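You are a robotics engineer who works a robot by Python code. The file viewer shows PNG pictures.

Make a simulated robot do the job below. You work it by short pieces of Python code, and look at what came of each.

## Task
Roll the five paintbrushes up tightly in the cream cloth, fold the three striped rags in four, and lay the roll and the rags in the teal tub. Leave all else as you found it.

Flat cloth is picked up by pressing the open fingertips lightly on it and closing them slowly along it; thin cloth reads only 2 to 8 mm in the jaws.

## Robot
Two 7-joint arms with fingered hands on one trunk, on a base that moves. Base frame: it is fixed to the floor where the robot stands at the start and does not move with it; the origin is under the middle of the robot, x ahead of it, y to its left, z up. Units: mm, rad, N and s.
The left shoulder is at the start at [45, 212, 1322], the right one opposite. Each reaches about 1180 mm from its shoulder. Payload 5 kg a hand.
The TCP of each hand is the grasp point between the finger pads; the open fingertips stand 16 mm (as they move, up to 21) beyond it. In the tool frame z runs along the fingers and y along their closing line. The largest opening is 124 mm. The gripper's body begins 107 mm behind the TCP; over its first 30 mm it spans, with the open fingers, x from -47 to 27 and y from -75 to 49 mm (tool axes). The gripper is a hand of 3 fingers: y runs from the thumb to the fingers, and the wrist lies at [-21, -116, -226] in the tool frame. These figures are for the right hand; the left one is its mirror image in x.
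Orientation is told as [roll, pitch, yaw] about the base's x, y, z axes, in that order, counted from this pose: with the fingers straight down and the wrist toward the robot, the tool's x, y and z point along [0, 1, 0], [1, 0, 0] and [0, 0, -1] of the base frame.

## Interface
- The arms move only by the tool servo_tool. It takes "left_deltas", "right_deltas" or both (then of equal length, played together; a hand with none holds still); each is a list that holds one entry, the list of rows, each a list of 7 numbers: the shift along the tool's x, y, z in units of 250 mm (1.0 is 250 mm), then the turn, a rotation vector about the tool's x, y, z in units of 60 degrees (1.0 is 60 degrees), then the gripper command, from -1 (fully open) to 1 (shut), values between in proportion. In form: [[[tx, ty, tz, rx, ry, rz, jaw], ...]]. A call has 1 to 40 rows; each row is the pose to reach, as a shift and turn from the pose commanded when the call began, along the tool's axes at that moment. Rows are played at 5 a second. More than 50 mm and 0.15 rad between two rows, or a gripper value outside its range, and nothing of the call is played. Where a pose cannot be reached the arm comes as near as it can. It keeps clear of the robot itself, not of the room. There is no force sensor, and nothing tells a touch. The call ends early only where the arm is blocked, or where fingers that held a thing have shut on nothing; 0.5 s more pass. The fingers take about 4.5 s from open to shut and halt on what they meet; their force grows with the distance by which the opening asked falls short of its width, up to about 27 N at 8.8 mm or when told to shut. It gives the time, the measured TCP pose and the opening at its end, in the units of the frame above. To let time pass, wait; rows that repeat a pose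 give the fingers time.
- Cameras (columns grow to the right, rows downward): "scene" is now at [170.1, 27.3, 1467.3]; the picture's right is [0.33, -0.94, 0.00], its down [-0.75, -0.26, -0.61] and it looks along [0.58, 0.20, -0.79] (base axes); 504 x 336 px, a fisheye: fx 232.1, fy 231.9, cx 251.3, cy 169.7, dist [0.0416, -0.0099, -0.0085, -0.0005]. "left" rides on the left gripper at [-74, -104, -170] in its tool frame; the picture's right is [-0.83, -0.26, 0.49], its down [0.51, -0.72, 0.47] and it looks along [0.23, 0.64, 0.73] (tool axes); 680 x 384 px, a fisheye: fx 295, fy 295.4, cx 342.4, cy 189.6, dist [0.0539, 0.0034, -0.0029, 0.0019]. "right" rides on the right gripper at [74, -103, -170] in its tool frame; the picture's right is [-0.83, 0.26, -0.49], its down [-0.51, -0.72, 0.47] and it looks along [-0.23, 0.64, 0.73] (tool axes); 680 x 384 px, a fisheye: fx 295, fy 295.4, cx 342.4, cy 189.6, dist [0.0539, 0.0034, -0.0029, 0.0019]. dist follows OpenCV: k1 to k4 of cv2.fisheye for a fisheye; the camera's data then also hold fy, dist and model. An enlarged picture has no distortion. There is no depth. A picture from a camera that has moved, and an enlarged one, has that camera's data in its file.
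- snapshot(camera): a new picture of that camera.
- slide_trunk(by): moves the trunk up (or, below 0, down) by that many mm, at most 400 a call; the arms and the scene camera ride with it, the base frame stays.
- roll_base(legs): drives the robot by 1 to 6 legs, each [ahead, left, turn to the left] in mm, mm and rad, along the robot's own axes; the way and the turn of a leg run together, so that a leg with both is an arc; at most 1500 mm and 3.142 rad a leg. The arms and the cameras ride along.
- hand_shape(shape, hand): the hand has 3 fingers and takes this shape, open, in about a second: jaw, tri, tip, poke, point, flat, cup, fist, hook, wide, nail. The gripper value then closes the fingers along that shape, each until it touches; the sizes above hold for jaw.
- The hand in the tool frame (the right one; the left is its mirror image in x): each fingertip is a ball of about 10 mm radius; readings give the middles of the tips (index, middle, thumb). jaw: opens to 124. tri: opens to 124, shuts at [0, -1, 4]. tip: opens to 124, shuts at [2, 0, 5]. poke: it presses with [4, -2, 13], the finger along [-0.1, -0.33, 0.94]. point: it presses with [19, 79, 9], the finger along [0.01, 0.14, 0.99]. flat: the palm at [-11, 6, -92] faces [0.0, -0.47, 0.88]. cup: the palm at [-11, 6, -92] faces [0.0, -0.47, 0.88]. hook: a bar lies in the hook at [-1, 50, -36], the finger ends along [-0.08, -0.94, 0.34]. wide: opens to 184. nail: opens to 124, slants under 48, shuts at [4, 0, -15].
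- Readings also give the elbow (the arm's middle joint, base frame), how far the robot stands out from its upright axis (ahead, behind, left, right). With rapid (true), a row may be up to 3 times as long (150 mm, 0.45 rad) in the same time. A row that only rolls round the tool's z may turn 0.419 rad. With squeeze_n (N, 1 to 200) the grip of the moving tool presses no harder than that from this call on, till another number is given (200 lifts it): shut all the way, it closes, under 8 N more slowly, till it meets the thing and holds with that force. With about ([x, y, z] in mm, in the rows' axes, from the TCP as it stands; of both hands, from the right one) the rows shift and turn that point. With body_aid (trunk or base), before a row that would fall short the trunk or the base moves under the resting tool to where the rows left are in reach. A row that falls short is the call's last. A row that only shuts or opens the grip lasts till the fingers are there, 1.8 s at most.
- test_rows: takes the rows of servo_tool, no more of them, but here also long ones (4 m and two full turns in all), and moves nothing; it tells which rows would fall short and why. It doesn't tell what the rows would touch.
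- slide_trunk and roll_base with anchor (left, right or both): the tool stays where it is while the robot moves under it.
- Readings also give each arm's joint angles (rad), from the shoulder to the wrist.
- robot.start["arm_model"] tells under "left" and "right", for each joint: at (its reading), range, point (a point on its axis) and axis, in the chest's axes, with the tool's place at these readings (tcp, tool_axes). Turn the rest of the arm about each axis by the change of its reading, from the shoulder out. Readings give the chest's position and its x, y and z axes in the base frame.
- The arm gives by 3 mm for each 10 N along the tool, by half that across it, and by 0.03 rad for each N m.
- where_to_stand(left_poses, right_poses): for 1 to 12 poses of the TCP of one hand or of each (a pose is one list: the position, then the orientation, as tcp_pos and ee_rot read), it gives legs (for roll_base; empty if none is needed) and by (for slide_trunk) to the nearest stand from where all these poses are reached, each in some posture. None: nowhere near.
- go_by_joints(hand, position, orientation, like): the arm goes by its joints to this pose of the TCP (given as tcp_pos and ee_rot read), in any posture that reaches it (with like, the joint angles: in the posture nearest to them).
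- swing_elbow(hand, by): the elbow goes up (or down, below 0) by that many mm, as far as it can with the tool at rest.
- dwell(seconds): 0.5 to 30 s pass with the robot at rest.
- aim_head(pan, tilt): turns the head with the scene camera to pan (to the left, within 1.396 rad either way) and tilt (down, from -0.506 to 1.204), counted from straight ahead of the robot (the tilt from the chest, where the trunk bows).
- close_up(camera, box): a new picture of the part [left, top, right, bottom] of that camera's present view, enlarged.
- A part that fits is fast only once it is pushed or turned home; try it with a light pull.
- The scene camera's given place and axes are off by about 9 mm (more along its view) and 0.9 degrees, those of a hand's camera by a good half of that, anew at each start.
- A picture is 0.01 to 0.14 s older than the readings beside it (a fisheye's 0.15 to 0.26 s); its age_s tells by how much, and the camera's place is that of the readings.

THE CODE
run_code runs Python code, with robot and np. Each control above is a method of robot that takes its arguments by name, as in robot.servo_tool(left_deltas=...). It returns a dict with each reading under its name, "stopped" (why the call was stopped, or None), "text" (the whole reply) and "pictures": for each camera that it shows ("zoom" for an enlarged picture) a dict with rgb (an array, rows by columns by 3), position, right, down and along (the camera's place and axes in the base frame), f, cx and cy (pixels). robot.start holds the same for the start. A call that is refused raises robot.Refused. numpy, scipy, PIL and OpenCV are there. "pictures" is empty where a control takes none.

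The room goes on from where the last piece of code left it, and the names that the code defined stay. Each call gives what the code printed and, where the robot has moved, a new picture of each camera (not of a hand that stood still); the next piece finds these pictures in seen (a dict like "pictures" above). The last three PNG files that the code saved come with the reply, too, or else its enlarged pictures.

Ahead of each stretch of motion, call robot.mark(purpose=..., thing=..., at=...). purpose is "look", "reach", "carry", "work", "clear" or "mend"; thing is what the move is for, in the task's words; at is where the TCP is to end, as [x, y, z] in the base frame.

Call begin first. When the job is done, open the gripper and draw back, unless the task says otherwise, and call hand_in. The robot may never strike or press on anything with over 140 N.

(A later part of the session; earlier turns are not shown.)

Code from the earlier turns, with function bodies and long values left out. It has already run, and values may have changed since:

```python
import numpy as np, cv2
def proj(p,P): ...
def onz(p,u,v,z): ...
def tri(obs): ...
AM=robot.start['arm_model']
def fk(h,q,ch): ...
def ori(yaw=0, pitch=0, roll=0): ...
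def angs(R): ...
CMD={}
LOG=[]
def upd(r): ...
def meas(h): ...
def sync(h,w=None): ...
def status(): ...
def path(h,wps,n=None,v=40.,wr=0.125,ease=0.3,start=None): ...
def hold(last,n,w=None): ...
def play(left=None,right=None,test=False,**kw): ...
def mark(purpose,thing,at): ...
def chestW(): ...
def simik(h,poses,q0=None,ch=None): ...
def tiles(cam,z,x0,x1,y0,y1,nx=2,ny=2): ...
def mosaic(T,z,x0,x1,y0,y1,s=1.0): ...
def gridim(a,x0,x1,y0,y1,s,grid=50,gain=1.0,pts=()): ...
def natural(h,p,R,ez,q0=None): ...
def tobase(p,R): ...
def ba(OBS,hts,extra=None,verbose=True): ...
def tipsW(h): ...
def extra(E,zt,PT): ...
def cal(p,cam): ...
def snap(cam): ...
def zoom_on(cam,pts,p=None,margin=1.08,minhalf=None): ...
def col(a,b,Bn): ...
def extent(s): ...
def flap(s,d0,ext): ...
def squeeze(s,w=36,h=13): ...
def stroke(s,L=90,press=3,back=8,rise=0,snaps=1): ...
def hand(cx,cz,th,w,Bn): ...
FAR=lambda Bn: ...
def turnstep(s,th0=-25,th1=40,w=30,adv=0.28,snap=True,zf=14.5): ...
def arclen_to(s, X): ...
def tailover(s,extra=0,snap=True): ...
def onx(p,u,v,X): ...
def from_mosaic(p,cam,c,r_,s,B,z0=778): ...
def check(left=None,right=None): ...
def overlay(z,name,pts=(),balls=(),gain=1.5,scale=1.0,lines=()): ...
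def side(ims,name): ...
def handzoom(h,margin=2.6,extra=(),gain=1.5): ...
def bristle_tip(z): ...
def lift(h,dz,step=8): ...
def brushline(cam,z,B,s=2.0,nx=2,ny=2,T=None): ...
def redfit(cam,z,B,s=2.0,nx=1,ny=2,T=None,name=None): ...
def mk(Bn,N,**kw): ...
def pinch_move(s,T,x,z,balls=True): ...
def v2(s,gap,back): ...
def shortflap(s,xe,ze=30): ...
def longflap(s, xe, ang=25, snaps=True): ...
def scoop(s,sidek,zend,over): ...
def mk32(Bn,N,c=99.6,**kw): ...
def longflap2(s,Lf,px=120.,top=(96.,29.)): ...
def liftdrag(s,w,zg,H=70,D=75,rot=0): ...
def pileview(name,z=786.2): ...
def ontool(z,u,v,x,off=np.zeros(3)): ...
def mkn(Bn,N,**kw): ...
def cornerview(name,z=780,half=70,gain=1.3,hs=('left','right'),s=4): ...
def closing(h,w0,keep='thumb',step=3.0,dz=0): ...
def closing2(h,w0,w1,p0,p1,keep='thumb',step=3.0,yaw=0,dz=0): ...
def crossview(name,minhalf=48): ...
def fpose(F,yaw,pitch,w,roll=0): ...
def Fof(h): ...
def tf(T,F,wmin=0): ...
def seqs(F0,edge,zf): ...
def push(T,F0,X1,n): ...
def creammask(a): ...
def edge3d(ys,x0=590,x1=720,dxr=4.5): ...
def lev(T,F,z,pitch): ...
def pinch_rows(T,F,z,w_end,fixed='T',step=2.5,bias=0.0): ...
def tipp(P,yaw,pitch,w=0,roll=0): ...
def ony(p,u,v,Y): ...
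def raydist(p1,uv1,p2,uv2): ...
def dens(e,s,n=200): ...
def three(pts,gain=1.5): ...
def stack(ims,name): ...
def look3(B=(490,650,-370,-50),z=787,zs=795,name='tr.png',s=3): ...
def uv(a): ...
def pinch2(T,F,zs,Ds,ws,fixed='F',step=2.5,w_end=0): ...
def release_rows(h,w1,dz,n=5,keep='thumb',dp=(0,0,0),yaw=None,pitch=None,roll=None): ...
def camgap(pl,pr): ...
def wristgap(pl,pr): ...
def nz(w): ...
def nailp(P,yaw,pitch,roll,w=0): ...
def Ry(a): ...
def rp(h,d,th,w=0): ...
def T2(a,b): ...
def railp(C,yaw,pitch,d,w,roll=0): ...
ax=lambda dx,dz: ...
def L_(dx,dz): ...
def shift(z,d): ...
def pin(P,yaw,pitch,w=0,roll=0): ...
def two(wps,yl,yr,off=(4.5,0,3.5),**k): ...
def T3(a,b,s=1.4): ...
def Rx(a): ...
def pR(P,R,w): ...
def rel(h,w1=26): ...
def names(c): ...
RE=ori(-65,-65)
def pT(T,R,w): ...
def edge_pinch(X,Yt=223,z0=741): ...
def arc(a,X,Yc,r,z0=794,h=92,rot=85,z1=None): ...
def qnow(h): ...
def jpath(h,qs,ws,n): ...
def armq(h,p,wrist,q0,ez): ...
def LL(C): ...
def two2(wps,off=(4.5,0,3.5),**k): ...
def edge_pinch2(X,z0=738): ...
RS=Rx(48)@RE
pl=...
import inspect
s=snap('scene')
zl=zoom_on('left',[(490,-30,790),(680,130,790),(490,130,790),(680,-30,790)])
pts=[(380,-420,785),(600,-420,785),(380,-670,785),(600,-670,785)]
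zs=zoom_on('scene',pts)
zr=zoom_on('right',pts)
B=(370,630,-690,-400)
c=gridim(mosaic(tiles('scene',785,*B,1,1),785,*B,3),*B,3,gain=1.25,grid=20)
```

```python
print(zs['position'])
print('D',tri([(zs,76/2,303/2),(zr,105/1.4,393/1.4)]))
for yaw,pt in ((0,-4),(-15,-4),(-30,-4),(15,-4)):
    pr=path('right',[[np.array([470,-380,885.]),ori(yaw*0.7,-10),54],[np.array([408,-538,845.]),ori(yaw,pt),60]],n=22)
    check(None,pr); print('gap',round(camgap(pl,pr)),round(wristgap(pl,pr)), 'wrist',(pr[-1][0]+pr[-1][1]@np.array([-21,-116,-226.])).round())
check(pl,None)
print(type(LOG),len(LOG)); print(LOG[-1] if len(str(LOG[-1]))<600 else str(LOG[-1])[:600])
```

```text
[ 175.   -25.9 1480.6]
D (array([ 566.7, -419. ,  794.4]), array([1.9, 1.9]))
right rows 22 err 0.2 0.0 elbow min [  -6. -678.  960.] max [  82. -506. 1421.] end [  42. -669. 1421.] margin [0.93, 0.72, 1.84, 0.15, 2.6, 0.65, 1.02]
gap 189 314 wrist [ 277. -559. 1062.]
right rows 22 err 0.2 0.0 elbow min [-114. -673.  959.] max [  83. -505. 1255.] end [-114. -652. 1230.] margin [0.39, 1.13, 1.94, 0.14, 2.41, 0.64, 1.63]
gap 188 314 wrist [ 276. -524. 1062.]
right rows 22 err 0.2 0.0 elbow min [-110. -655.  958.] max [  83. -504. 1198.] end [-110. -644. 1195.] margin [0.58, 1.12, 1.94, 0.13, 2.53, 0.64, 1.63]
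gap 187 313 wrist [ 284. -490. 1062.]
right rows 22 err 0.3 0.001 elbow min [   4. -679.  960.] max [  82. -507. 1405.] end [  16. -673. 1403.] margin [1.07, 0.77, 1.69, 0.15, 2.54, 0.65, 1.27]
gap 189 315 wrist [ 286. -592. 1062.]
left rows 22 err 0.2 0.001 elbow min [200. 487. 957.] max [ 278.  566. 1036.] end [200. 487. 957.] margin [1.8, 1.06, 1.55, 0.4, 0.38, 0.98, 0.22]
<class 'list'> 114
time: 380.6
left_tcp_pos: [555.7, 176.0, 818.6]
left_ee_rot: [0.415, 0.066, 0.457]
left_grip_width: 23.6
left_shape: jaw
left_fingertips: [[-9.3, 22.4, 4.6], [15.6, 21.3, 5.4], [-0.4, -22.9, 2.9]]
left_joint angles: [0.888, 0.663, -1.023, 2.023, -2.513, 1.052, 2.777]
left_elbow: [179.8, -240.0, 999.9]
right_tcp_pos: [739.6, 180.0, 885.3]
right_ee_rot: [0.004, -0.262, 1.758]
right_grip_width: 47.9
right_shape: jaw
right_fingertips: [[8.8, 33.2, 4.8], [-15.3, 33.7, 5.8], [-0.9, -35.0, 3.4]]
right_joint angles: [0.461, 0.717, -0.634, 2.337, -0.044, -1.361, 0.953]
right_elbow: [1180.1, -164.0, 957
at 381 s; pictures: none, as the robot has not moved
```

```python
print(np.array(AM['right']['range']).round(2).tolist())
ch=chestW(); print(ch)
q=qnow('right'); p,R,pts=fk('right',q,ch); print(np.round(pts))
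for P,yaw,pt in (((408,-538,800),0,-4),((408,-538,800),-30,-4),((408,-538,800),-50,-4),((520,-480,815),-20,-15)):
    print(P,yaw,pt)
    for ez in (820,870,920,960,1000,1100,1200,1400):
        qq,el,c=natural('right',np.array(P,float),ori(yaw,pt),ez,q0=q)
        print('   ',ez,qq.round(2),el.round(),round(c,1))
```

```text
[[-1.15, 2.97], [-0.4, 2.57], [-2.57, 2.57], [0.03, 2.51], [-2.86, 2.86], [-2.01, 2.01], [-3.0, 3.0]]
(array([   8.1,   12.6, 1329.2]), array([[ 0.9,  0. ,  0.3],
       [-0. ,  1. , -0. ],
       [-0.3, -0. ,  1. ]]))
[[  21. -116. 1323.]
 [  17. -200. 1323.]
 [  28. -295. 1216.]
 [  84. -502.  957.]
 [ 190. -403.  976.]
 [ 363. -178. 1073.]
 [ 406. -181. 1039.]]
(408, -538, 800) 0 -4
    820 [ 0.3 -0.   0.9  2.   0.6 -1.6 -0.8] [  37. -228.  845.] 27.1
    870 [ 0.1  0.2  0.7  2.   0.7 -1.4 -0.5] [ -73. -330.  870.] 0.0
    920 [-0.1  0.4  0.6  2.   0.8 -1.2 -0.3] [-131. -414.  920.] 0.0
    960 [-0.2  0.6  0.5  2.   0.8 -1.1 -0.2] [-152. -464.  960.] 0.0
    1000 [-0.2  0.7  0.5  2.   0.8 -0.9 -0.1] [-163. -506. 1000.] 0.0
    1100 [-0.4  0.9  0.4  2.   0.8 -0.7  0.2] [-158. -587. 1100.] 0.0
    1200 [-0.6  1.2  0.4  2.   0.7 -0.5  0.6] [-118. -644. 1200.] 0.0
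    1400 [-0.3  1.8 -0.5  2.  -0.5 -0.4  2.2] [  83. -669. 1400.] 0.0
(408, -538, 800) -30 -4
    820 [ 0.2 -0.1  0.8  2.2  0.2 -1.4 -0.3] [   8. -190.  843.] 24.6
    870 [ 0.   0.2  0.6  2.2  0.3 -1.3  0.1] [ -94. -312.  870.] 0.0
    920 [-0.1  0.4  0.5  2.2  0.3 -1.2  0.4] [-140. -407.  920.] 0.0
    960 [-0.2  0.6  0.4  2.2  0.3 -1.1  0.6] [-155. -462.  960.] 0.0
    1000 [-0.2  0.7  0.3  2.2  0.3 -1.1  0.7] [-159. -508. 1000.] 0.0
    1100 [-0.4  1.   0.2  2.2  0.3 -1.   1.1] [-139. -595. 1100.] 0.0
    1200 [-0.5  1.2  0.2  2.2  0.2 -0.9  1.4] [ -86. -652. 1200.] 0.0
    1400 [-0.5  1.9 -0.2  2.2 -0.1 -0.8  2.4] [ 137. -658. 1400.] 0.0
(408, -538, 800) -50 -4
    820 [ 0.2 -0.1  0.7  2.2 -0.1 -1.4  0.1] [  -1. -184.  844.] 25.5
    870 [ 0.   0.2  0.5  2.2 -0.  -1.4  0.5] [ -89. -317.  870.] 0.0
    920 [-0.1  0.5  0.3  2.2  0.1 -1.4  0.8] [-124. -419.  920.] 0.0
    960 [-0.1  0.6  0.3  2.2  0.1 -1.4  1. ] [-131. -476.  960.] 0.0
    1000 [-0.2  0.8  0.2  2.2  0.1 -1.3  1.1] [-130. -523. 1000.] 0.0
    1100 [-0.2  1.   0.1  2.2  0.2 -1.3  1.5] [ -98. -609. 1100.] 0.0
    1200 [-0.2  1.3 -0.1  2.2  0.2 -1.2  1.8] [ -38. -660. 1200.] 0.0
    1400 [-0.7  2.  -0.   2.2  0.2 -1.1  2.6] [ 190. -640. 1400.] 0.0
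(520, -480, 815) -20 -15
    820 [ 0.3 -0.   0.6  2.1  0.2 -1.1 -0.3] [  17. -200.  843.] 24.3
    870 [ 0.1  0.3  0.4  2.1  0.2 -1.1  0.1] [ -57. -339.  870.] 0.0
    920 [ 0.   0.5  0.2  2.1  0.2 -1.   0.5] [ -82. -440.  920.] 0.0
    960 [-0.   0.7  0.1  2.1  0.2 -1.   0.7] [ -85. -497.  960.] 0.0
    1000 [-0.   0.8  0.1  2.1  0.1 -0.9  0.8] [ -79. -541. 1000.] 0.0
    1100 [-0.   1.1 -0.2  2.1  0.1 -0.9  1.2] [ -41. -621. 1100.] 0.0
    1200 [ 0.3  1.4 -0.7  2.1 -0.  -0.9  1.6] [  24. -663. 1200.] 0.0
    1400 [ 2.   1.3 -2.6  2.1 -0.1 -0.9  2. ] [ 129. -666. 1313.] 345.7
at 381 s; pictures: none, as the robot has not moved
```

```python
B=(360,560,-640,-440)
zA=zoom_on('right',[(380,-500,780),(470,-600,780),(380,-600,780),(480,-460,790)]); overlay(zA,'a.png',gain=1.4,scale=1.4)
c=gridim(mosaic(tiles('right',780.5,*B,1,1),780.5,*B,4),*B,4,gain=1.4,grid=20); stack([c],'c.png')
Ph=np.array([418,-543,850.]); Rh=ori(-15,-4)
qq,el,c=natural('right',Ph,Rh,1000,q0=qnow('right')); print(qq.round(2),el.round(),c)
q0=qnow('right')
for f in np.linspace(0,1,11):
    p,R,pts=fk('right',q0+(qq-q0)*f,chestW()); print(round(f,1),p.round(),np.round(angs(R)),pts[3].round(),pts[5].round())
```

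```text
[-0.2  0.7  0.5  2.2  0.6 -1.1  0.3] [-152. -512. 1000.] 4.3119458405074626e-26
0.0 [ 535. -170.  885.] [ -5. -15.   0.] [  84. -502.  957.] [ 363. -178. 1073.]
0.1 [ 534. -200.  875.] [ -6. -13.   0.] [  61. -503.  954.] [ 370. -206. 1069.]
0.2 [ 531. -232.  865.] [ -7. -11.   1.] [  38. -503.  952.] [ 374. -237. 1065.]
0.3 [ 525. -265.  856.] [-8. -9.  1.] [  14. -504.  952.] [ 374. -270. 1061.]
0.4 [ 517. -301.  849.] [-9. -7.  1.] [ -10. -505.  954.] [ 372. -305. 1058.]
0.5 [ 506. -339.  843.] [-10.  -6.   1.] [ -34. -506.  958.] [ 366. -342. 1055.]
0.6 [ 493. -378.  839.] [-11.  -5.   1.] [ -58. -508.  963.] [ 356. -379. 1053.]
0.7 [ 478. -418.  837.] [-12.  -4.   1.] [ -82. -509.  969.] [ 343. -417. 1053.]
0.8 [ 460. -459.  838.] [-13.  -4.   1.] [-106. -510.  978.] [ 327. -455. 1055.]
0.9 [ 440. -501.  842.] [-14.  -4.   1.] [-129. -511.  988.] [ 308. -493. 1059.]
1.0 [ 418. -543.  850.] [-15.  -4.  -0.] [-152. -512. 1000.] [ 286. -530. 1067.]
at 381 s; pictures: a.png, c.png
```

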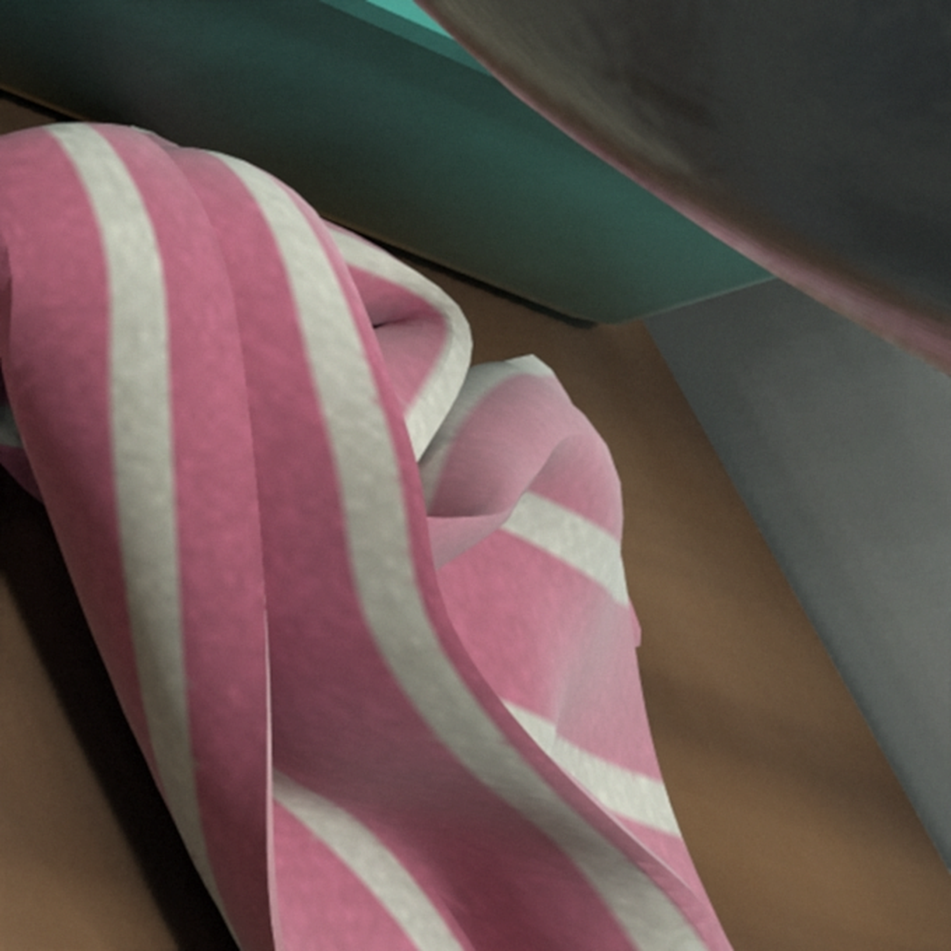

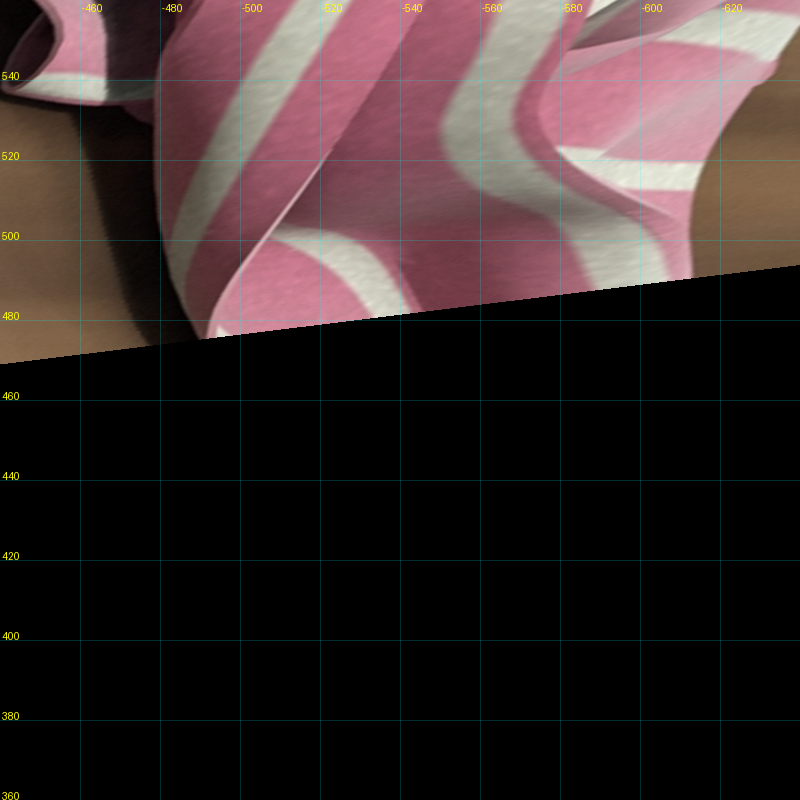

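```python
Ph=np.array([415,-540,868.]); Rh=ori(-15,-4)
qq,el,c=natural('right',Ph,Rh,1005,q0=qnow('right')); print(qq.round(2),el.round(),c)
mark('reach','pink striped rag',Ph)
pb,ob=tobase(Ph,Rh)
r=robot.go_by_joints(hand='right',position=pb,orientation=ob,like=[float(x) for x in qq]); upd(r); sync('right',48); status()
mark('mend','green striped rag',pl[-1][0])
r=play(left=pl); status()
zl=zoom_on('left',[(490,-30,790),(680,130,790),(490,130,790),(680,-30,790)]); overlay(zl,'a.png',gain=1.5,scale=1.2)
zs=zoom_on('scene',[(490,-30,790),(680,130,790),(490,130,790),(680,-30,790)]); overlay(zs,'b.png',gain=1.25,scale=1.6)
B=(350,510,-630,-460)
c=gridim(mosaic(tiles('right',780.5,*B,1,1),780.5,*B,5),*B,5,gain=1.4,grid=20); stack([c],'c.png')
```

```text
[-0.2  0.7  0.5  2.2  0.6 -1.1  0.3] [-153. -516. 1005.] 1.7141570283927258e-25
left W [580.    7.5 817.6] ypr [-79.4   3.9  23.8] w 29.1 | cmd-meas [-1.2  0.5  1.9] [-0.1  0.2 -0.3] elbow [ 280.  481. 1001.] q [0.89, 0.66, -1.03, 2.02, -2.51, 1.05, 2.77]
right W [ 414.2 -540.5  868.5] ypr [-15.   -3.8   0.1] w 47.9 | cmd-meas [0. 0. 0.] [0. 0. 0.] elbow [-153. -518. 1008.] q [-0.23, 0.71, 0.5, 2.19, 0.65, -1.12, 0.33]
t 383.6 stopped None trunk [-509.0, 55.0]
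left W [515.8 -57.8 829.6] ypr [-79.1 -18.8  19.7] w 51.3 | cmd-meas [-1.1  0.7  2.1] [-0.   0.3 -0.2] elbow [161. 454. 922.] q [0.52, 0.57, -0.74, 2.11, -2.44, 0.8, 2.62]
right W [ 414.6 -540.1  868.2] ypr [-15.   -3.8   0. ] w 47.9 | cmd-meas [-0.4 -0.4  0.3] [ 0.1 -0.   0. ] elbow [-153. -518. 1007.] q [-0.23, 0.71, 0.5, 2.2, 0.64, -1.12, 0.33]
t 388.4 stopped None trunk [-509.0, 55.0]
at 388 s; pictures: scene, right, left, a.png, b.png, c.png
```

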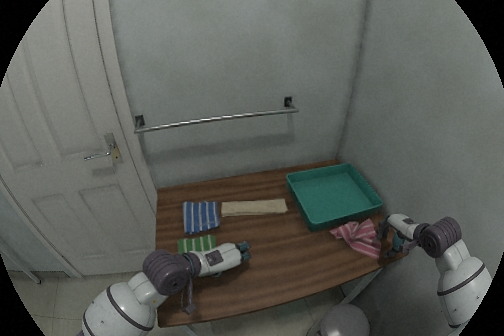

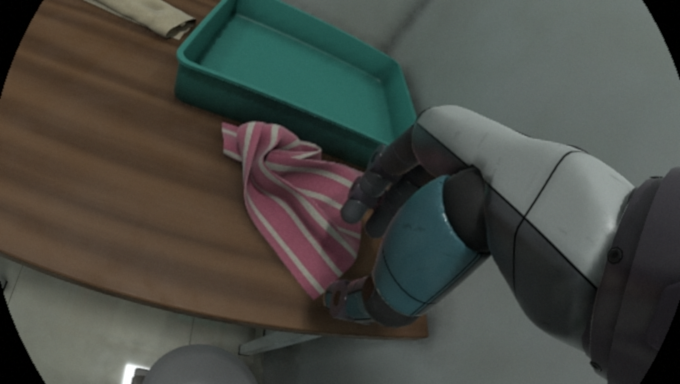

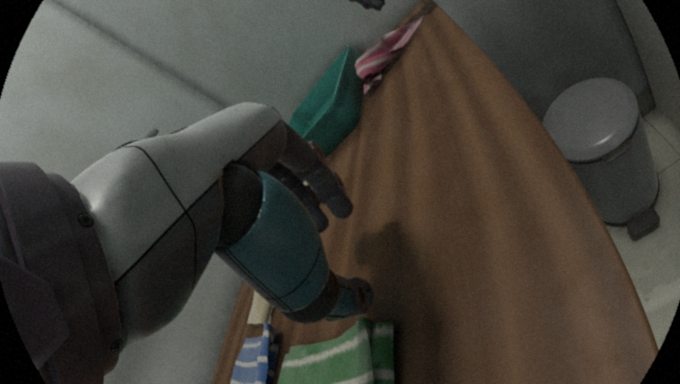

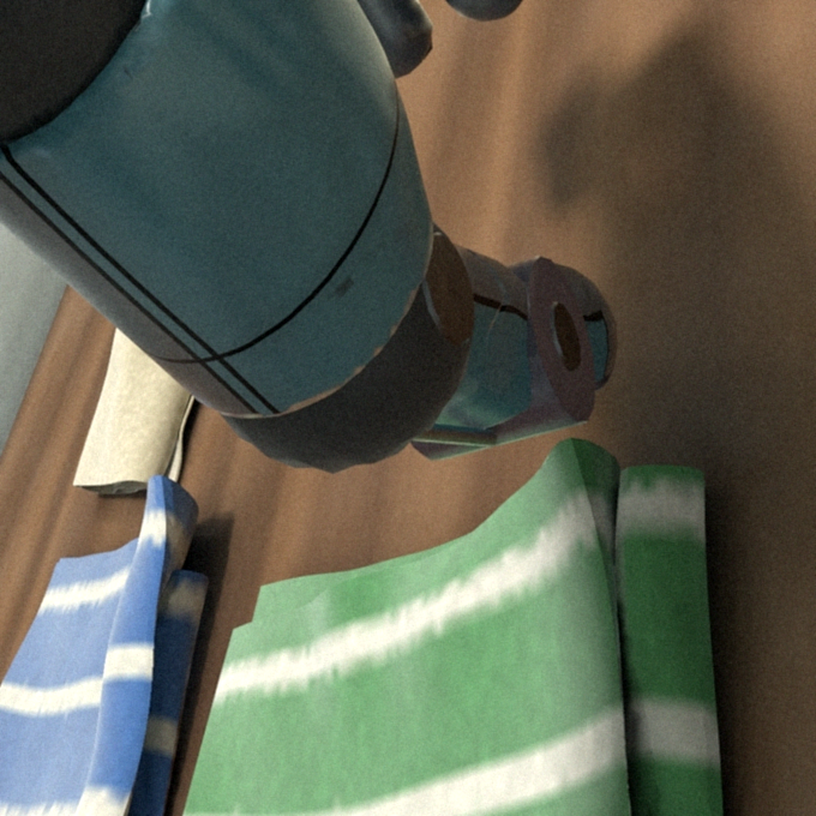

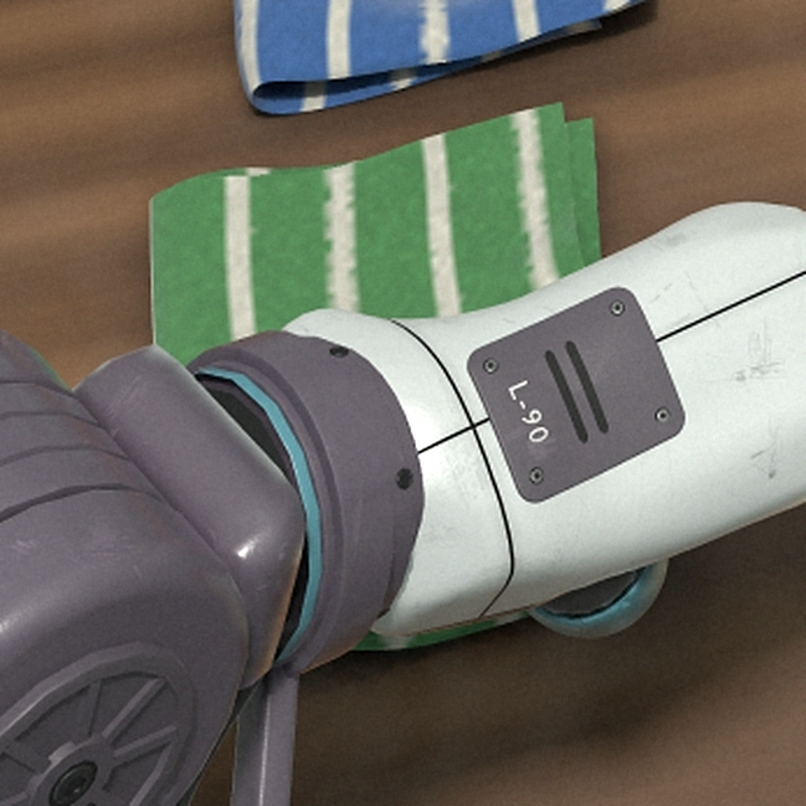

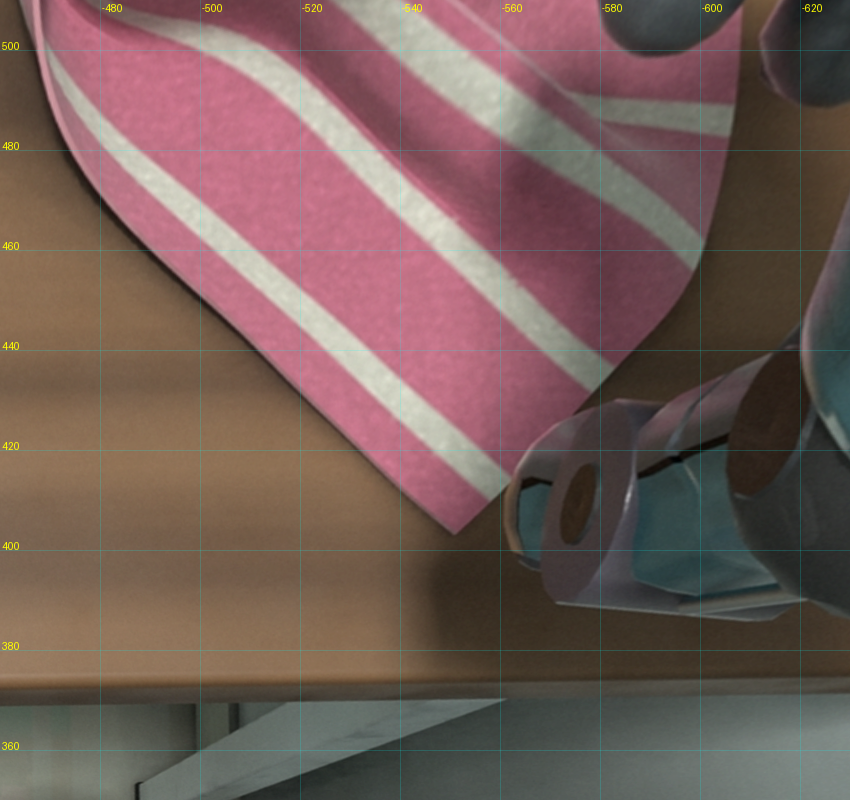

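```python
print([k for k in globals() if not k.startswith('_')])
for k in ('ws','Ds','WS','DS','ZS','zl_','zr_'):
    if k in globals(): print(k,globals()[k] if len(str(globals()[k]))<200 else '...')
import re
for i,t in enumerate(LOG):
    t=str(t)
    m=re.search(r'time: ([\d.]+)',t); a=re.search(r'right_tcp_pos: (\[.*?\])',t); b=re.search(r'right_ee_rot: (\[.*?\])',t); c=re.search(r'right_grip_width: ([\d.]+)',t); s=re.search(r'right_shape: (\w+)',t)
    if a and s.group(1)=='jaw' and eval(a.group(1))[2]<806: print(i,m.group(1),a.group(1),b.group(1),c.group(1))
```

```text
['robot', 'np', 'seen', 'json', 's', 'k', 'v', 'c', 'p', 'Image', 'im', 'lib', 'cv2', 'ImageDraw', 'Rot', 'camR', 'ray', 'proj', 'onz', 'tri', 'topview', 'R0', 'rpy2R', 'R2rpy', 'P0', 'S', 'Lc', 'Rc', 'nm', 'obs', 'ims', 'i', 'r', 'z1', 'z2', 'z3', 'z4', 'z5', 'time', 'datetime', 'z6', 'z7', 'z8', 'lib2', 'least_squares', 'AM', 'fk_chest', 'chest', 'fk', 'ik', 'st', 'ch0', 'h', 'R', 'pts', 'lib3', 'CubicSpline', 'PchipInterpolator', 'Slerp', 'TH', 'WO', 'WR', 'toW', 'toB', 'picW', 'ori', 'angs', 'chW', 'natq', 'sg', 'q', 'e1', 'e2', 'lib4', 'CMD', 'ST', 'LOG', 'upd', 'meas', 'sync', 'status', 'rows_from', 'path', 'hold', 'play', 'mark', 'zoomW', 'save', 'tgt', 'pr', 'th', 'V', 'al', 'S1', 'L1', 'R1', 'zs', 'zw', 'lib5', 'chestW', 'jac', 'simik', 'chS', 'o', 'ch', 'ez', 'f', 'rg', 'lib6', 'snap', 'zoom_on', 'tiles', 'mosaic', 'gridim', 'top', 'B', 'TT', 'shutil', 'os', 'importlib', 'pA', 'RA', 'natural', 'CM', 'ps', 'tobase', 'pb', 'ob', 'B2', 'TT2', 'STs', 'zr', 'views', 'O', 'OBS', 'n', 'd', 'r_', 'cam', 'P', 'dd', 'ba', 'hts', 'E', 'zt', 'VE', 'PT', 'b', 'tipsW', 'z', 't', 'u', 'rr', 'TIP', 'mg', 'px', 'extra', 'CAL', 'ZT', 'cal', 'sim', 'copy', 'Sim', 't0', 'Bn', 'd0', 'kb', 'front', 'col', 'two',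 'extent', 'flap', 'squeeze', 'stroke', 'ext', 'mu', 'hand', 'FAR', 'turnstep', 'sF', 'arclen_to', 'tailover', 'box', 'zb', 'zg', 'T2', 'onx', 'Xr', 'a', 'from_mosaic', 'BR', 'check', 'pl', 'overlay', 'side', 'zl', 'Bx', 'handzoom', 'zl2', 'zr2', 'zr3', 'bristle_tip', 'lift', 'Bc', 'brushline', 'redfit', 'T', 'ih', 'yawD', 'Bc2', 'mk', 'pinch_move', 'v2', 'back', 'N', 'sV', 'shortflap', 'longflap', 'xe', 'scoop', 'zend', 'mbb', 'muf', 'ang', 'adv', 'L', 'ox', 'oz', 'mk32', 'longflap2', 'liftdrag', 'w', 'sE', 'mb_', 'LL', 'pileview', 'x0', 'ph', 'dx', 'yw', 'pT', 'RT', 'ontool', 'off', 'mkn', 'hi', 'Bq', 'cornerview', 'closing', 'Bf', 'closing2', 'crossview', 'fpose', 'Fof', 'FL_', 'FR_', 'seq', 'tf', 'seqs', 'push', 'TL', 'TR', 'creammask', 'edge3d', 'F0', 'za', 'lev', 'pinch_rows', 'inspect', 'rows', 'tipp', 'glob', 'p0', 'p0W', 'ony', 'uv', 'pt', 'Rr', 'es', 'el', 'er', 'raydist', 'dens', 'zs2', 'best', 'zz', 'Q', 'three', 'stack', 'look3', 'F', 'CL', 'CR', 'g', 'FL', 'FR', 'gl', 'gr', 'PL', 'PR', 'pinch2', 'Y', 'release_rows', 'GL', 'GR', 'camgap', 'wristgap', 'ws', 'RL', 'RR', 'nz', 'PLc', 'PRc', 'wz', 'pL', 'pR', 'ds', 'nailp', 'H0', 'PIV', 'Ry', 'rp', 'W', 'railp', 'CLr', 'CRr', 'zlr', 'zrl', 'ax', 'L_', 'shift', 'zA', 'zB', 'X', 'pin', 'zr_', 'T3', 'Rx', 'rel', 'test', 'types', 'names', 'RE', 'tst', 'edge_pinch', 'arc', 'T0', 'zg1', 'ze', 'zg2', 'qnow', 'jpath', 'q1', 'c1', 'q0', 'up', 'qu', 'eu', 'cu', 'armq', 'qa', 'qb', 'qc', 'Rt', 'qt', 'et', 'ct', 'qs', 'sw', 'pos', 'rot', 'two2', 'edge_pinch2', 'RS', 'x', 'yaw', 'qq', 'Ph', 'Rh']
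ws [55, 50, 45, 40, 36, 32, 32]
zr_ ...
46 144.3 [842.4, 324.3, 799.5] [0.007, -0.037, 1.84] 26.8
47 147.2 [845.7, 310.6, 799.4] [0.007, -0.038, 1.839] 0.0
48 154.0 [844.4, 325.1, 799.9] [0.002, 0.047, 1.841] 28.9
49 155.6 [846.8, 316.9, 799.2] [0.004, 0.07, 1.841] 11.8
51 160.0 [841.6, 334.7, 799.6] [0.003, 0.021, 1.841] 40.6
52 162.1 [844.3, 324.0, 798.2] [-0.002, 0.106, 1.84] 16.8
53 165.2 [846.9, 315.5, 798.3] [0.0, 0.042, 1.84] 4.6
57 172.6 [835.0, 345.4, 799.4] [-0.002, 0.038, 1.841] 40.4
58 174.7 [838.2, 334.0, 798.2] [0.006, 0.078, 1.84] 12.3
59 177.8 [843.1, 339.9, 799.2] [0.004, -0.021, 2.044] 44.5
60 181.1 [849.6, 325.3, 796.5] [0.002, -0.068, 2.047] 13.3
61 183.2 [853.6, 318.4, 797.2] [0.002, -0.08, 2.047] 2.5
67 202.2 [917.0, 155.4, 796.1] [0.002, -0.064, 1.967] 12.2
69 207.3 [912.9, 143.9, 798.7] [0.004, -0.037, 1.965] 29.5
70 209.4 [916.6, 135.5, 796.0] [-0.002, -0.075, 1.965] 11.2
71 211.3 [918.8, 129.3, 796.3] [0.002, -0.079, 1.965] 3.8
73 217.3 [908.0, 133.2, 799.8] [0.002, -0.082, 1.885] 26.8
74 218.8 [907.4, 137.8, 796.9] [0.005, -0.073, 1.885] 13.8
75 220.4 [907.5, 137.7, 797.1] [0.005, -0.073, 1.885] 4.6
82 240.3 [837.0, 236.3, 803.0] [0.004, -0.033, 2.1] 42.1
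at 388 s; pictures: none, as the robot has not moved
```

```python
zA0=zoom_on('right',[(390,-520,780),(460,-590,780),(390,-590,780),(460,-520,780)])
Tp,Fp=(390,-551),(457,-551)
g=lev(Tp,Fp,806,-4.2)
pr=path('right',[g],n=6); check(None,pr)
mark('reach','pink striped rag',g[0])
r=play(right=pr); status(); print(tipsW('right').round(1))
zA1=zoom_on('right',[(390,-520,780),(460,-590,780),(390,-590,780),(460,-520,780)])
overlay(zA0,'a.png',gain=1.4,scale=1.2); overlay(zA1,'b.png',gain=1.5,scale=1.2,balls=tipsW('right'))
zs=zoom_on('scene',[(380,-500,780),(480,-600,780),(380,-600,780),(480,-500,780)]); overlay(zs,'c.png',gain=1.3,scale=1.8)
```

```text
right rows 6 err 0.2 0.001 elbow min [-156. -546. 1010.] max [-151. -521. 1036.] end [-151. -546. 1036.] margin [0.89, 1.12, 2.07, 0.33, 1.98, 0.91, 2.7]
left W [515.9 -57.8 829.7] ypr [-79.1 -18.8  19.7] w 51.3 | cmd-meas [-1.2  0.7  2. ] [-0.   0.3 -0.2] elbow [161. 454. 922.] q [0.52, 0.57, -0.74, 2.11, -2.44, 0.8, 2.62]
right W [ 424.5 -551.1  805.2] ypr [-0.1 -4.2 -0.2] w 47.9 | cmd-meas [-1.   0.1  0.8] [ 0.2 -0.   0.1] elbow [-150. -546. 1036.] q [-0.26, 0.8, 0.42, 2.02, 0.87, -0.87, 0.01]
t 390.0 stopped None trunk [-509.0, 55.0]
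[[ 458.  -542.4  802.8]
 [ 458.5 -566.5  801.9]
 [ 389.9 -551.9  799.3]]
at 390 s; pictures: scene, right, a.png, b.png, c.png
```

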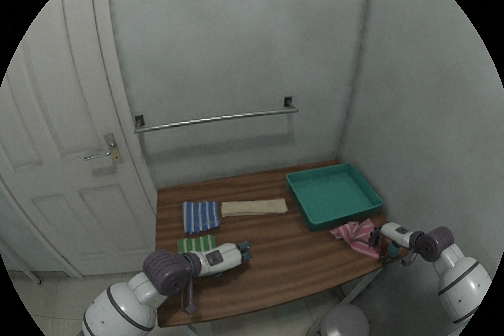

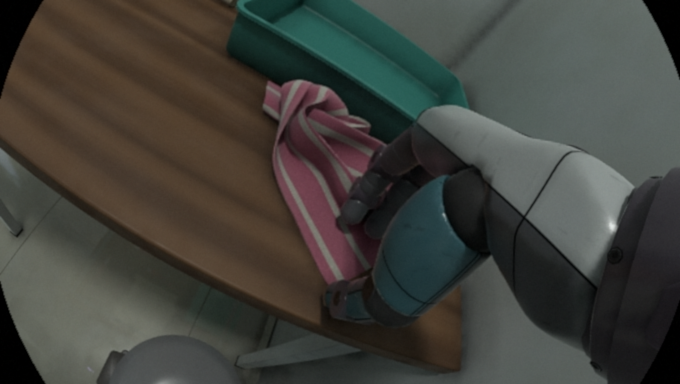

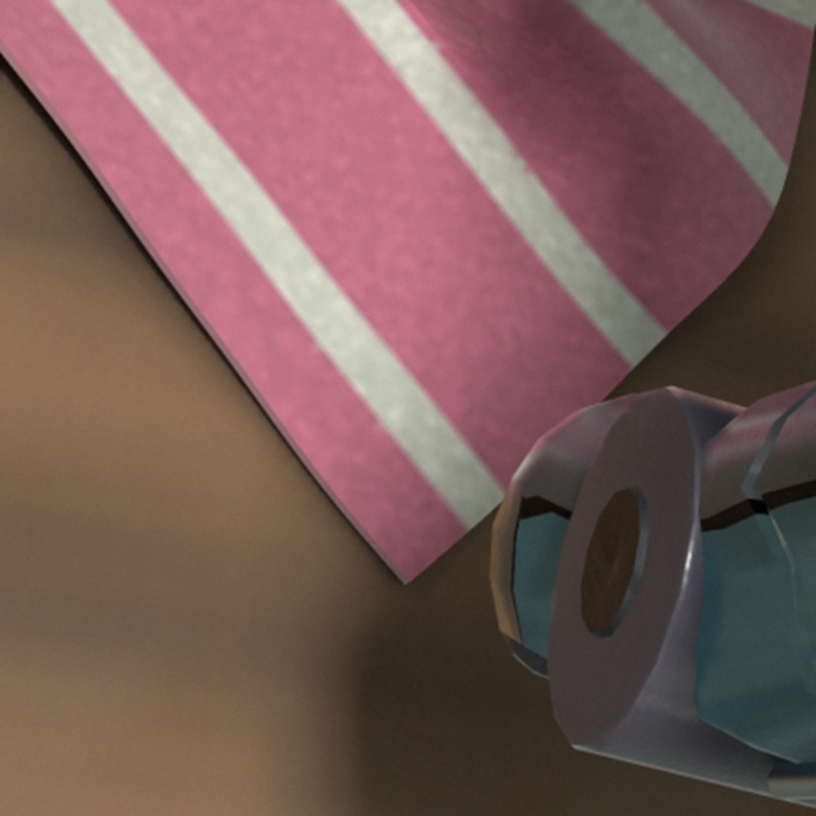

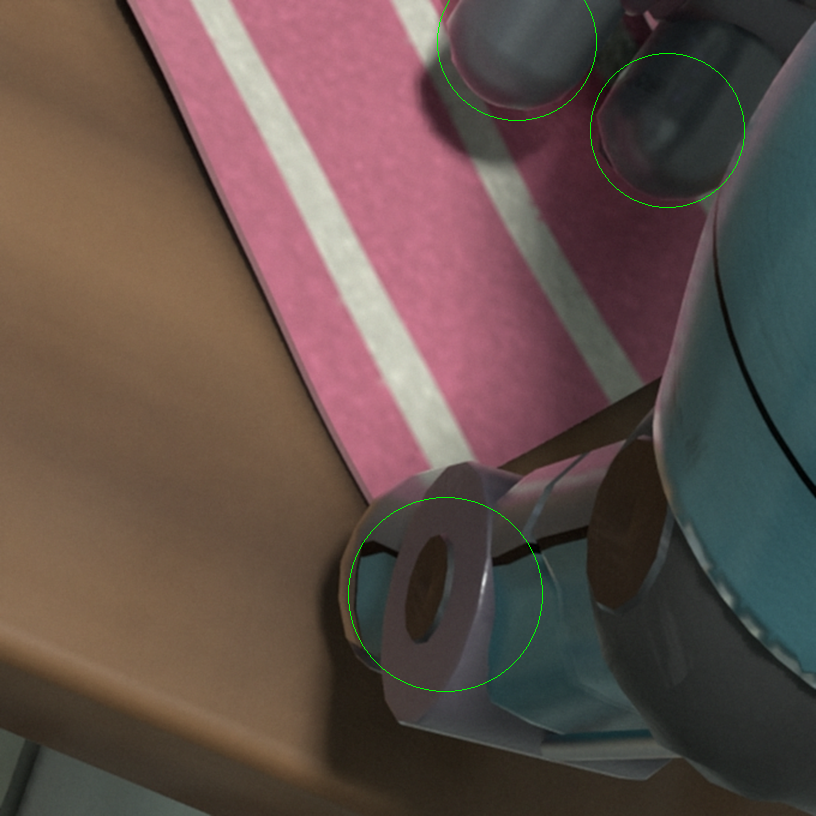

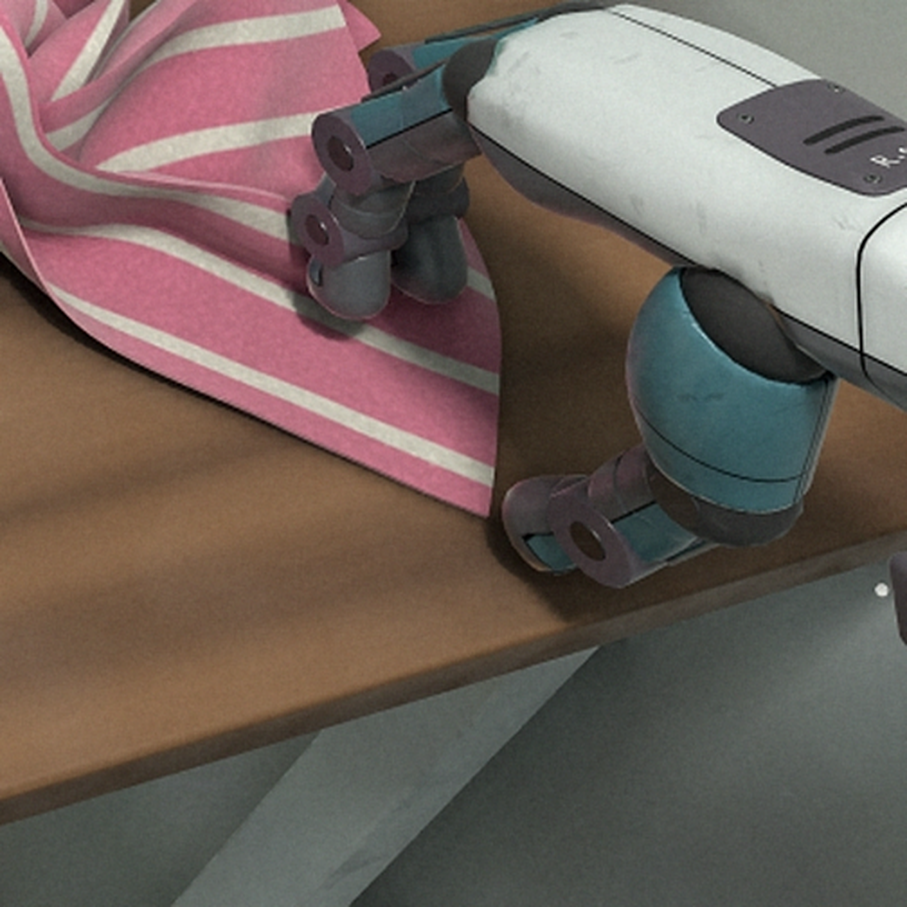

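```python
def u(x,s): return x/s-0.5
for a,b in (((632,366),(611,403)),((667,333),(642,386))):
    print(tri([(zA0,u(a[0],1.2),u(a[1],1.2)),(zA1,u(b[0],1.2),u(b[1],1.2))]))
for z in (779,781,783,785):
    print(z,onz(zA0,u(407,1.2),u(584,1.2),z).round(1),onz(zs,u(488,1.8),u(517,1.8),z).round(1))
def shiftz(z,B=(440,500,-540,-470)):
    a=mosaic([zA0],z,*B,4); b=mosaic([zA1],z,*B,4); return a,b
B=(415,450,-545,-510)
for z in (777,779,781,783,785,787):
    a=cv2.cvtColor(np.uint8(mosaic([zA0],z,*B,6)),cv2.COLOR_RGB2GRAY).astype(np.float32); b=cv2.cvtColor(np.uint8(mosaic([zA1],z,*B,6)),cv2.COLOR_RGB2GRAY).astype(np.float32)
    m=(a>0)&(b>0); print(z,round(np.corrcoef(a[m],b[m])[0,1],3),m.mean().round(2))
```

```text
(array([ 430.3, -576.3,  783.3]), array([0.3, 0.3]))
(array([ 435.4, -581.1,  782.6]), array([0.6, 0.6]))
779 [ 403.6 -551.8  779. ] [ 399.3 -550.2  779. ]
781 [ 402.9 -550.9  781. ] [ 398.7 -548.8  781. ]
783 [ 402.3 -550.   783. ] [ 398.  -547.3  783. ]
785 [ 401.7 -549.1  785. ] [ 397.4 -545.8  785. ]
777 0.978 1.0
779 0.95 1.0
781 0.912 1.0
783 0.872 1.0
785 0.831 1.0
787 0.784 1.0
at 390 s; pictures: none, as the robot has not moved
```

```python
Tp,Fp=(391,-550.5),(458,-550.5)
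rows=pinch2(Tp,Fp,[796.0,796.0,796.4,797.2],[-2.6,-2.6,-3.5,-4.9],[0,13,28,48],fixed='F',w_end=20)
pr=path('right',[rows[0]],n=3)+rows[1:]; check(None,pr)
mark('reach','pink striped rag',pr[-1][0])
r=play(right=pr); status(); print(tipsW('right').round(1))
zA1=zoom_on('right',[(390,-520,780),(470,-590,780),(390,-590,780),(470,-520,780)]); overlay(zA1,'b.png',gain=1.5,scale=1.2)
zs=zoom_on('scene',[(380,-500,780),(480,-600,780),(380,-600,780),(480,-500,780)]); overlay(zs,'c.png',gain=1.3,scale=1.8)
```

```text
right rows 15 err 0.0 0.0 elbow min [-150. -547. 1029.] max [-136. -545. 1036.] end [-136. -547. 1029.] margin [0.89, 1.2, 2.15, 0.5, 1.99, 1.14, 2.99]
left W [515.8 -57.9 830.8] ypr [-79.1 -18.8  19.7] w 51.3 | cmd-meas [-1.2  0.8  0.9] [-0.   0.3 -0.2] elbow [161. 454. 922.] q [0.53, 0.57, -0.74, 2.11, -2.44, 0.8, 2.62]
right W [ 439.7 -550.8  796.3] ypr [-0.1 -4.5 -0.3] w 15.9 | cmd-meas [-1.2  0.3 -0.1] [0.3 0.1 0.1] elbow [-135. -547. 1028.] q [-0.22, 0.8, 0.37, 1.98, 0.85, -0.86, 0.01]
t 393.5 stopped None trunk [-509.0, 55.0]
[[ 451.9 -542.1  793.9]
 [ 456.  -566.2  795. ]
 [ 433.1 -550.   795.8]]
at 394 s; pictures: scene, right, b.png, c.png
```

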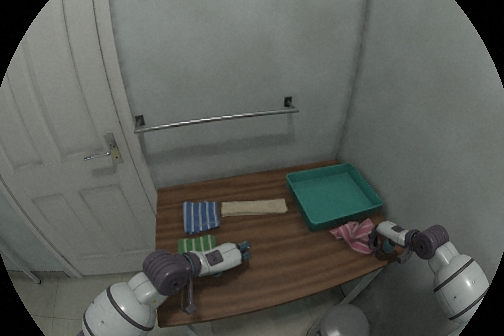

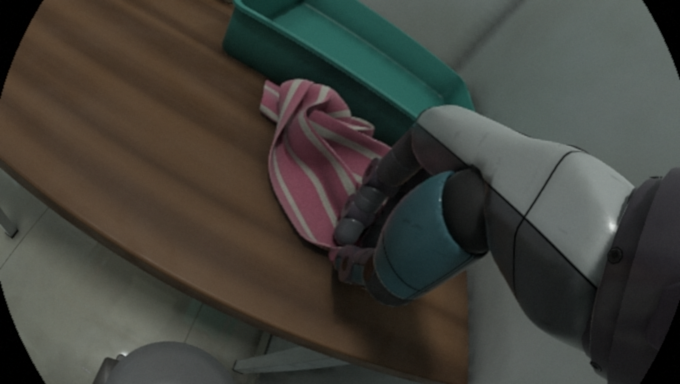

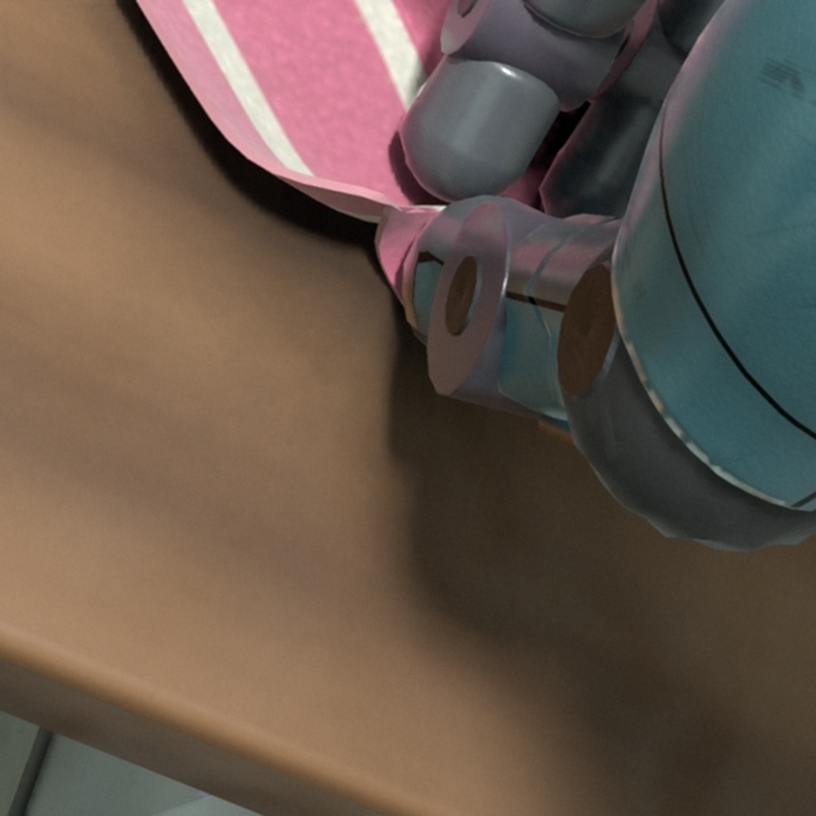

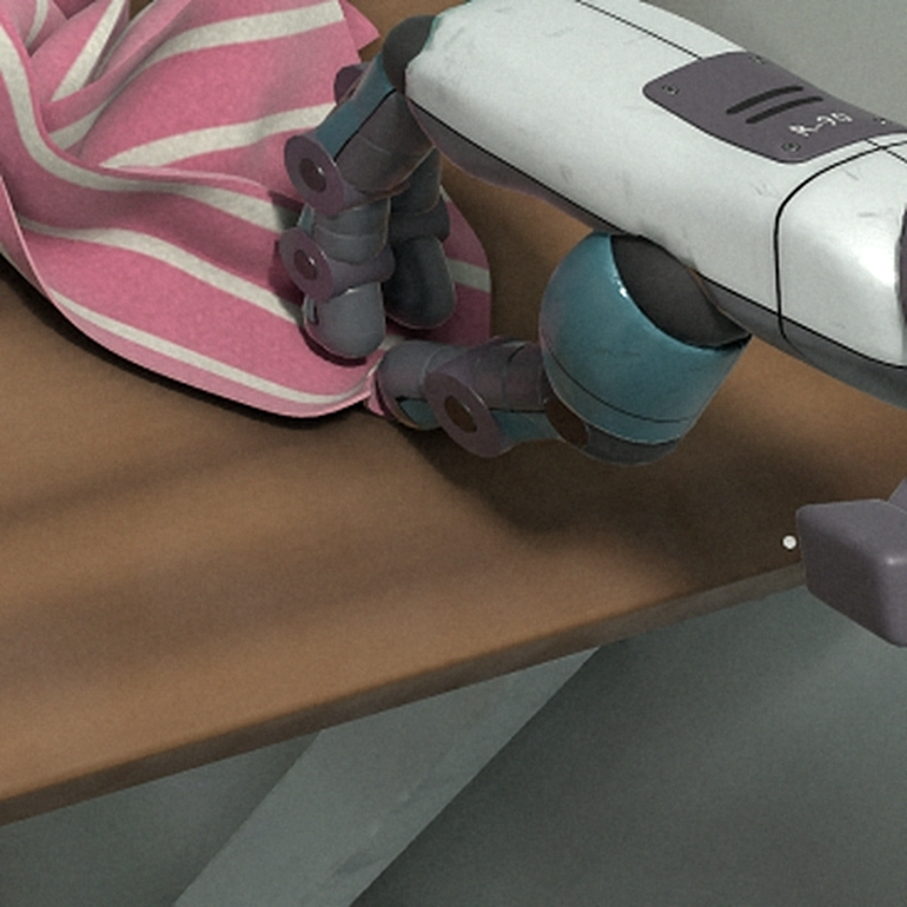

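```python
p,R,w=CMD['right']
a=[[p+[1.5,0,0.2],R,14],[p+[3,0,0.4],R,7],[p+[4,0,0.6],R,0]]
a+=hold(a[-1],3)
b=path('right',[[p+[4,2,12],R,0],[p+[8,25,55],ori(0,-6),0]],n=7,start=a[-1])
pr=a+b; check(None,pr)
mark('carry','pink striped rag',pr[-1][0])
r=play(right=pr); status(); print(tipsW('right').round(1))
zA1=zoom_on('right',[meas('right')[0]+[0,0,-20]],minhalf=55); overlay(zA1,'b.png',gain=1.5,scale=1.2)
zs=zoom_on('scene',[(400,-430,780),(580,-620,780),(400,-620,850),(580,-430,780)]); overlay(zs,'c.png',gain=1.3,scale=1.8)
zl=zoom_on('left',[(400,-430,780),(580,-620,780),(400,-620,850),(580,-430,780)]); overlay(zl,'a.png',gain=1.6,scale=1.2)
```

```text
right rows 13 err 0.1 0.0 elbow min [-135. -552. 1029.] max [-133. -548. 1034.] end [-134. -552. 1033.] margin [0.93, 1.21, 2.14, 0.42, 2.0, 1.07, 2.91]
left W [515.7 -57.9 830.3] ypr [-79.1 -18.8  19.7] w 51.3 | cmd-meas [-1.1  0.8  1.4] [-0.   0.3 -0.2] elbow [161. 454. 922.] q [0.53, 0.57, -0.74, 2.11, -2.44, 0.8, 2.62]
right W [ 447.3 -524.9  851.1] ypr [-0.2 -5.9  0.1] w 2.1 | cmd-meas [-0.8 -0.6  0.1] [-0.1 -0.1  0.2] elbow [-133. -549. 1030.] q [-0.21, 0.81, 0.42, 2.1, 0.84, -0.95, 0.09]
t 396.8 stopped None trunk [-509.0, 55.0]
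[[ 456.3 -516.3  847.5]
 [ 454.3 -540.4  848.8]
 [ 442.5 -526.3  848.8]]
at 397 s; pictures: scene, right, b.png, c.png, a.png
```

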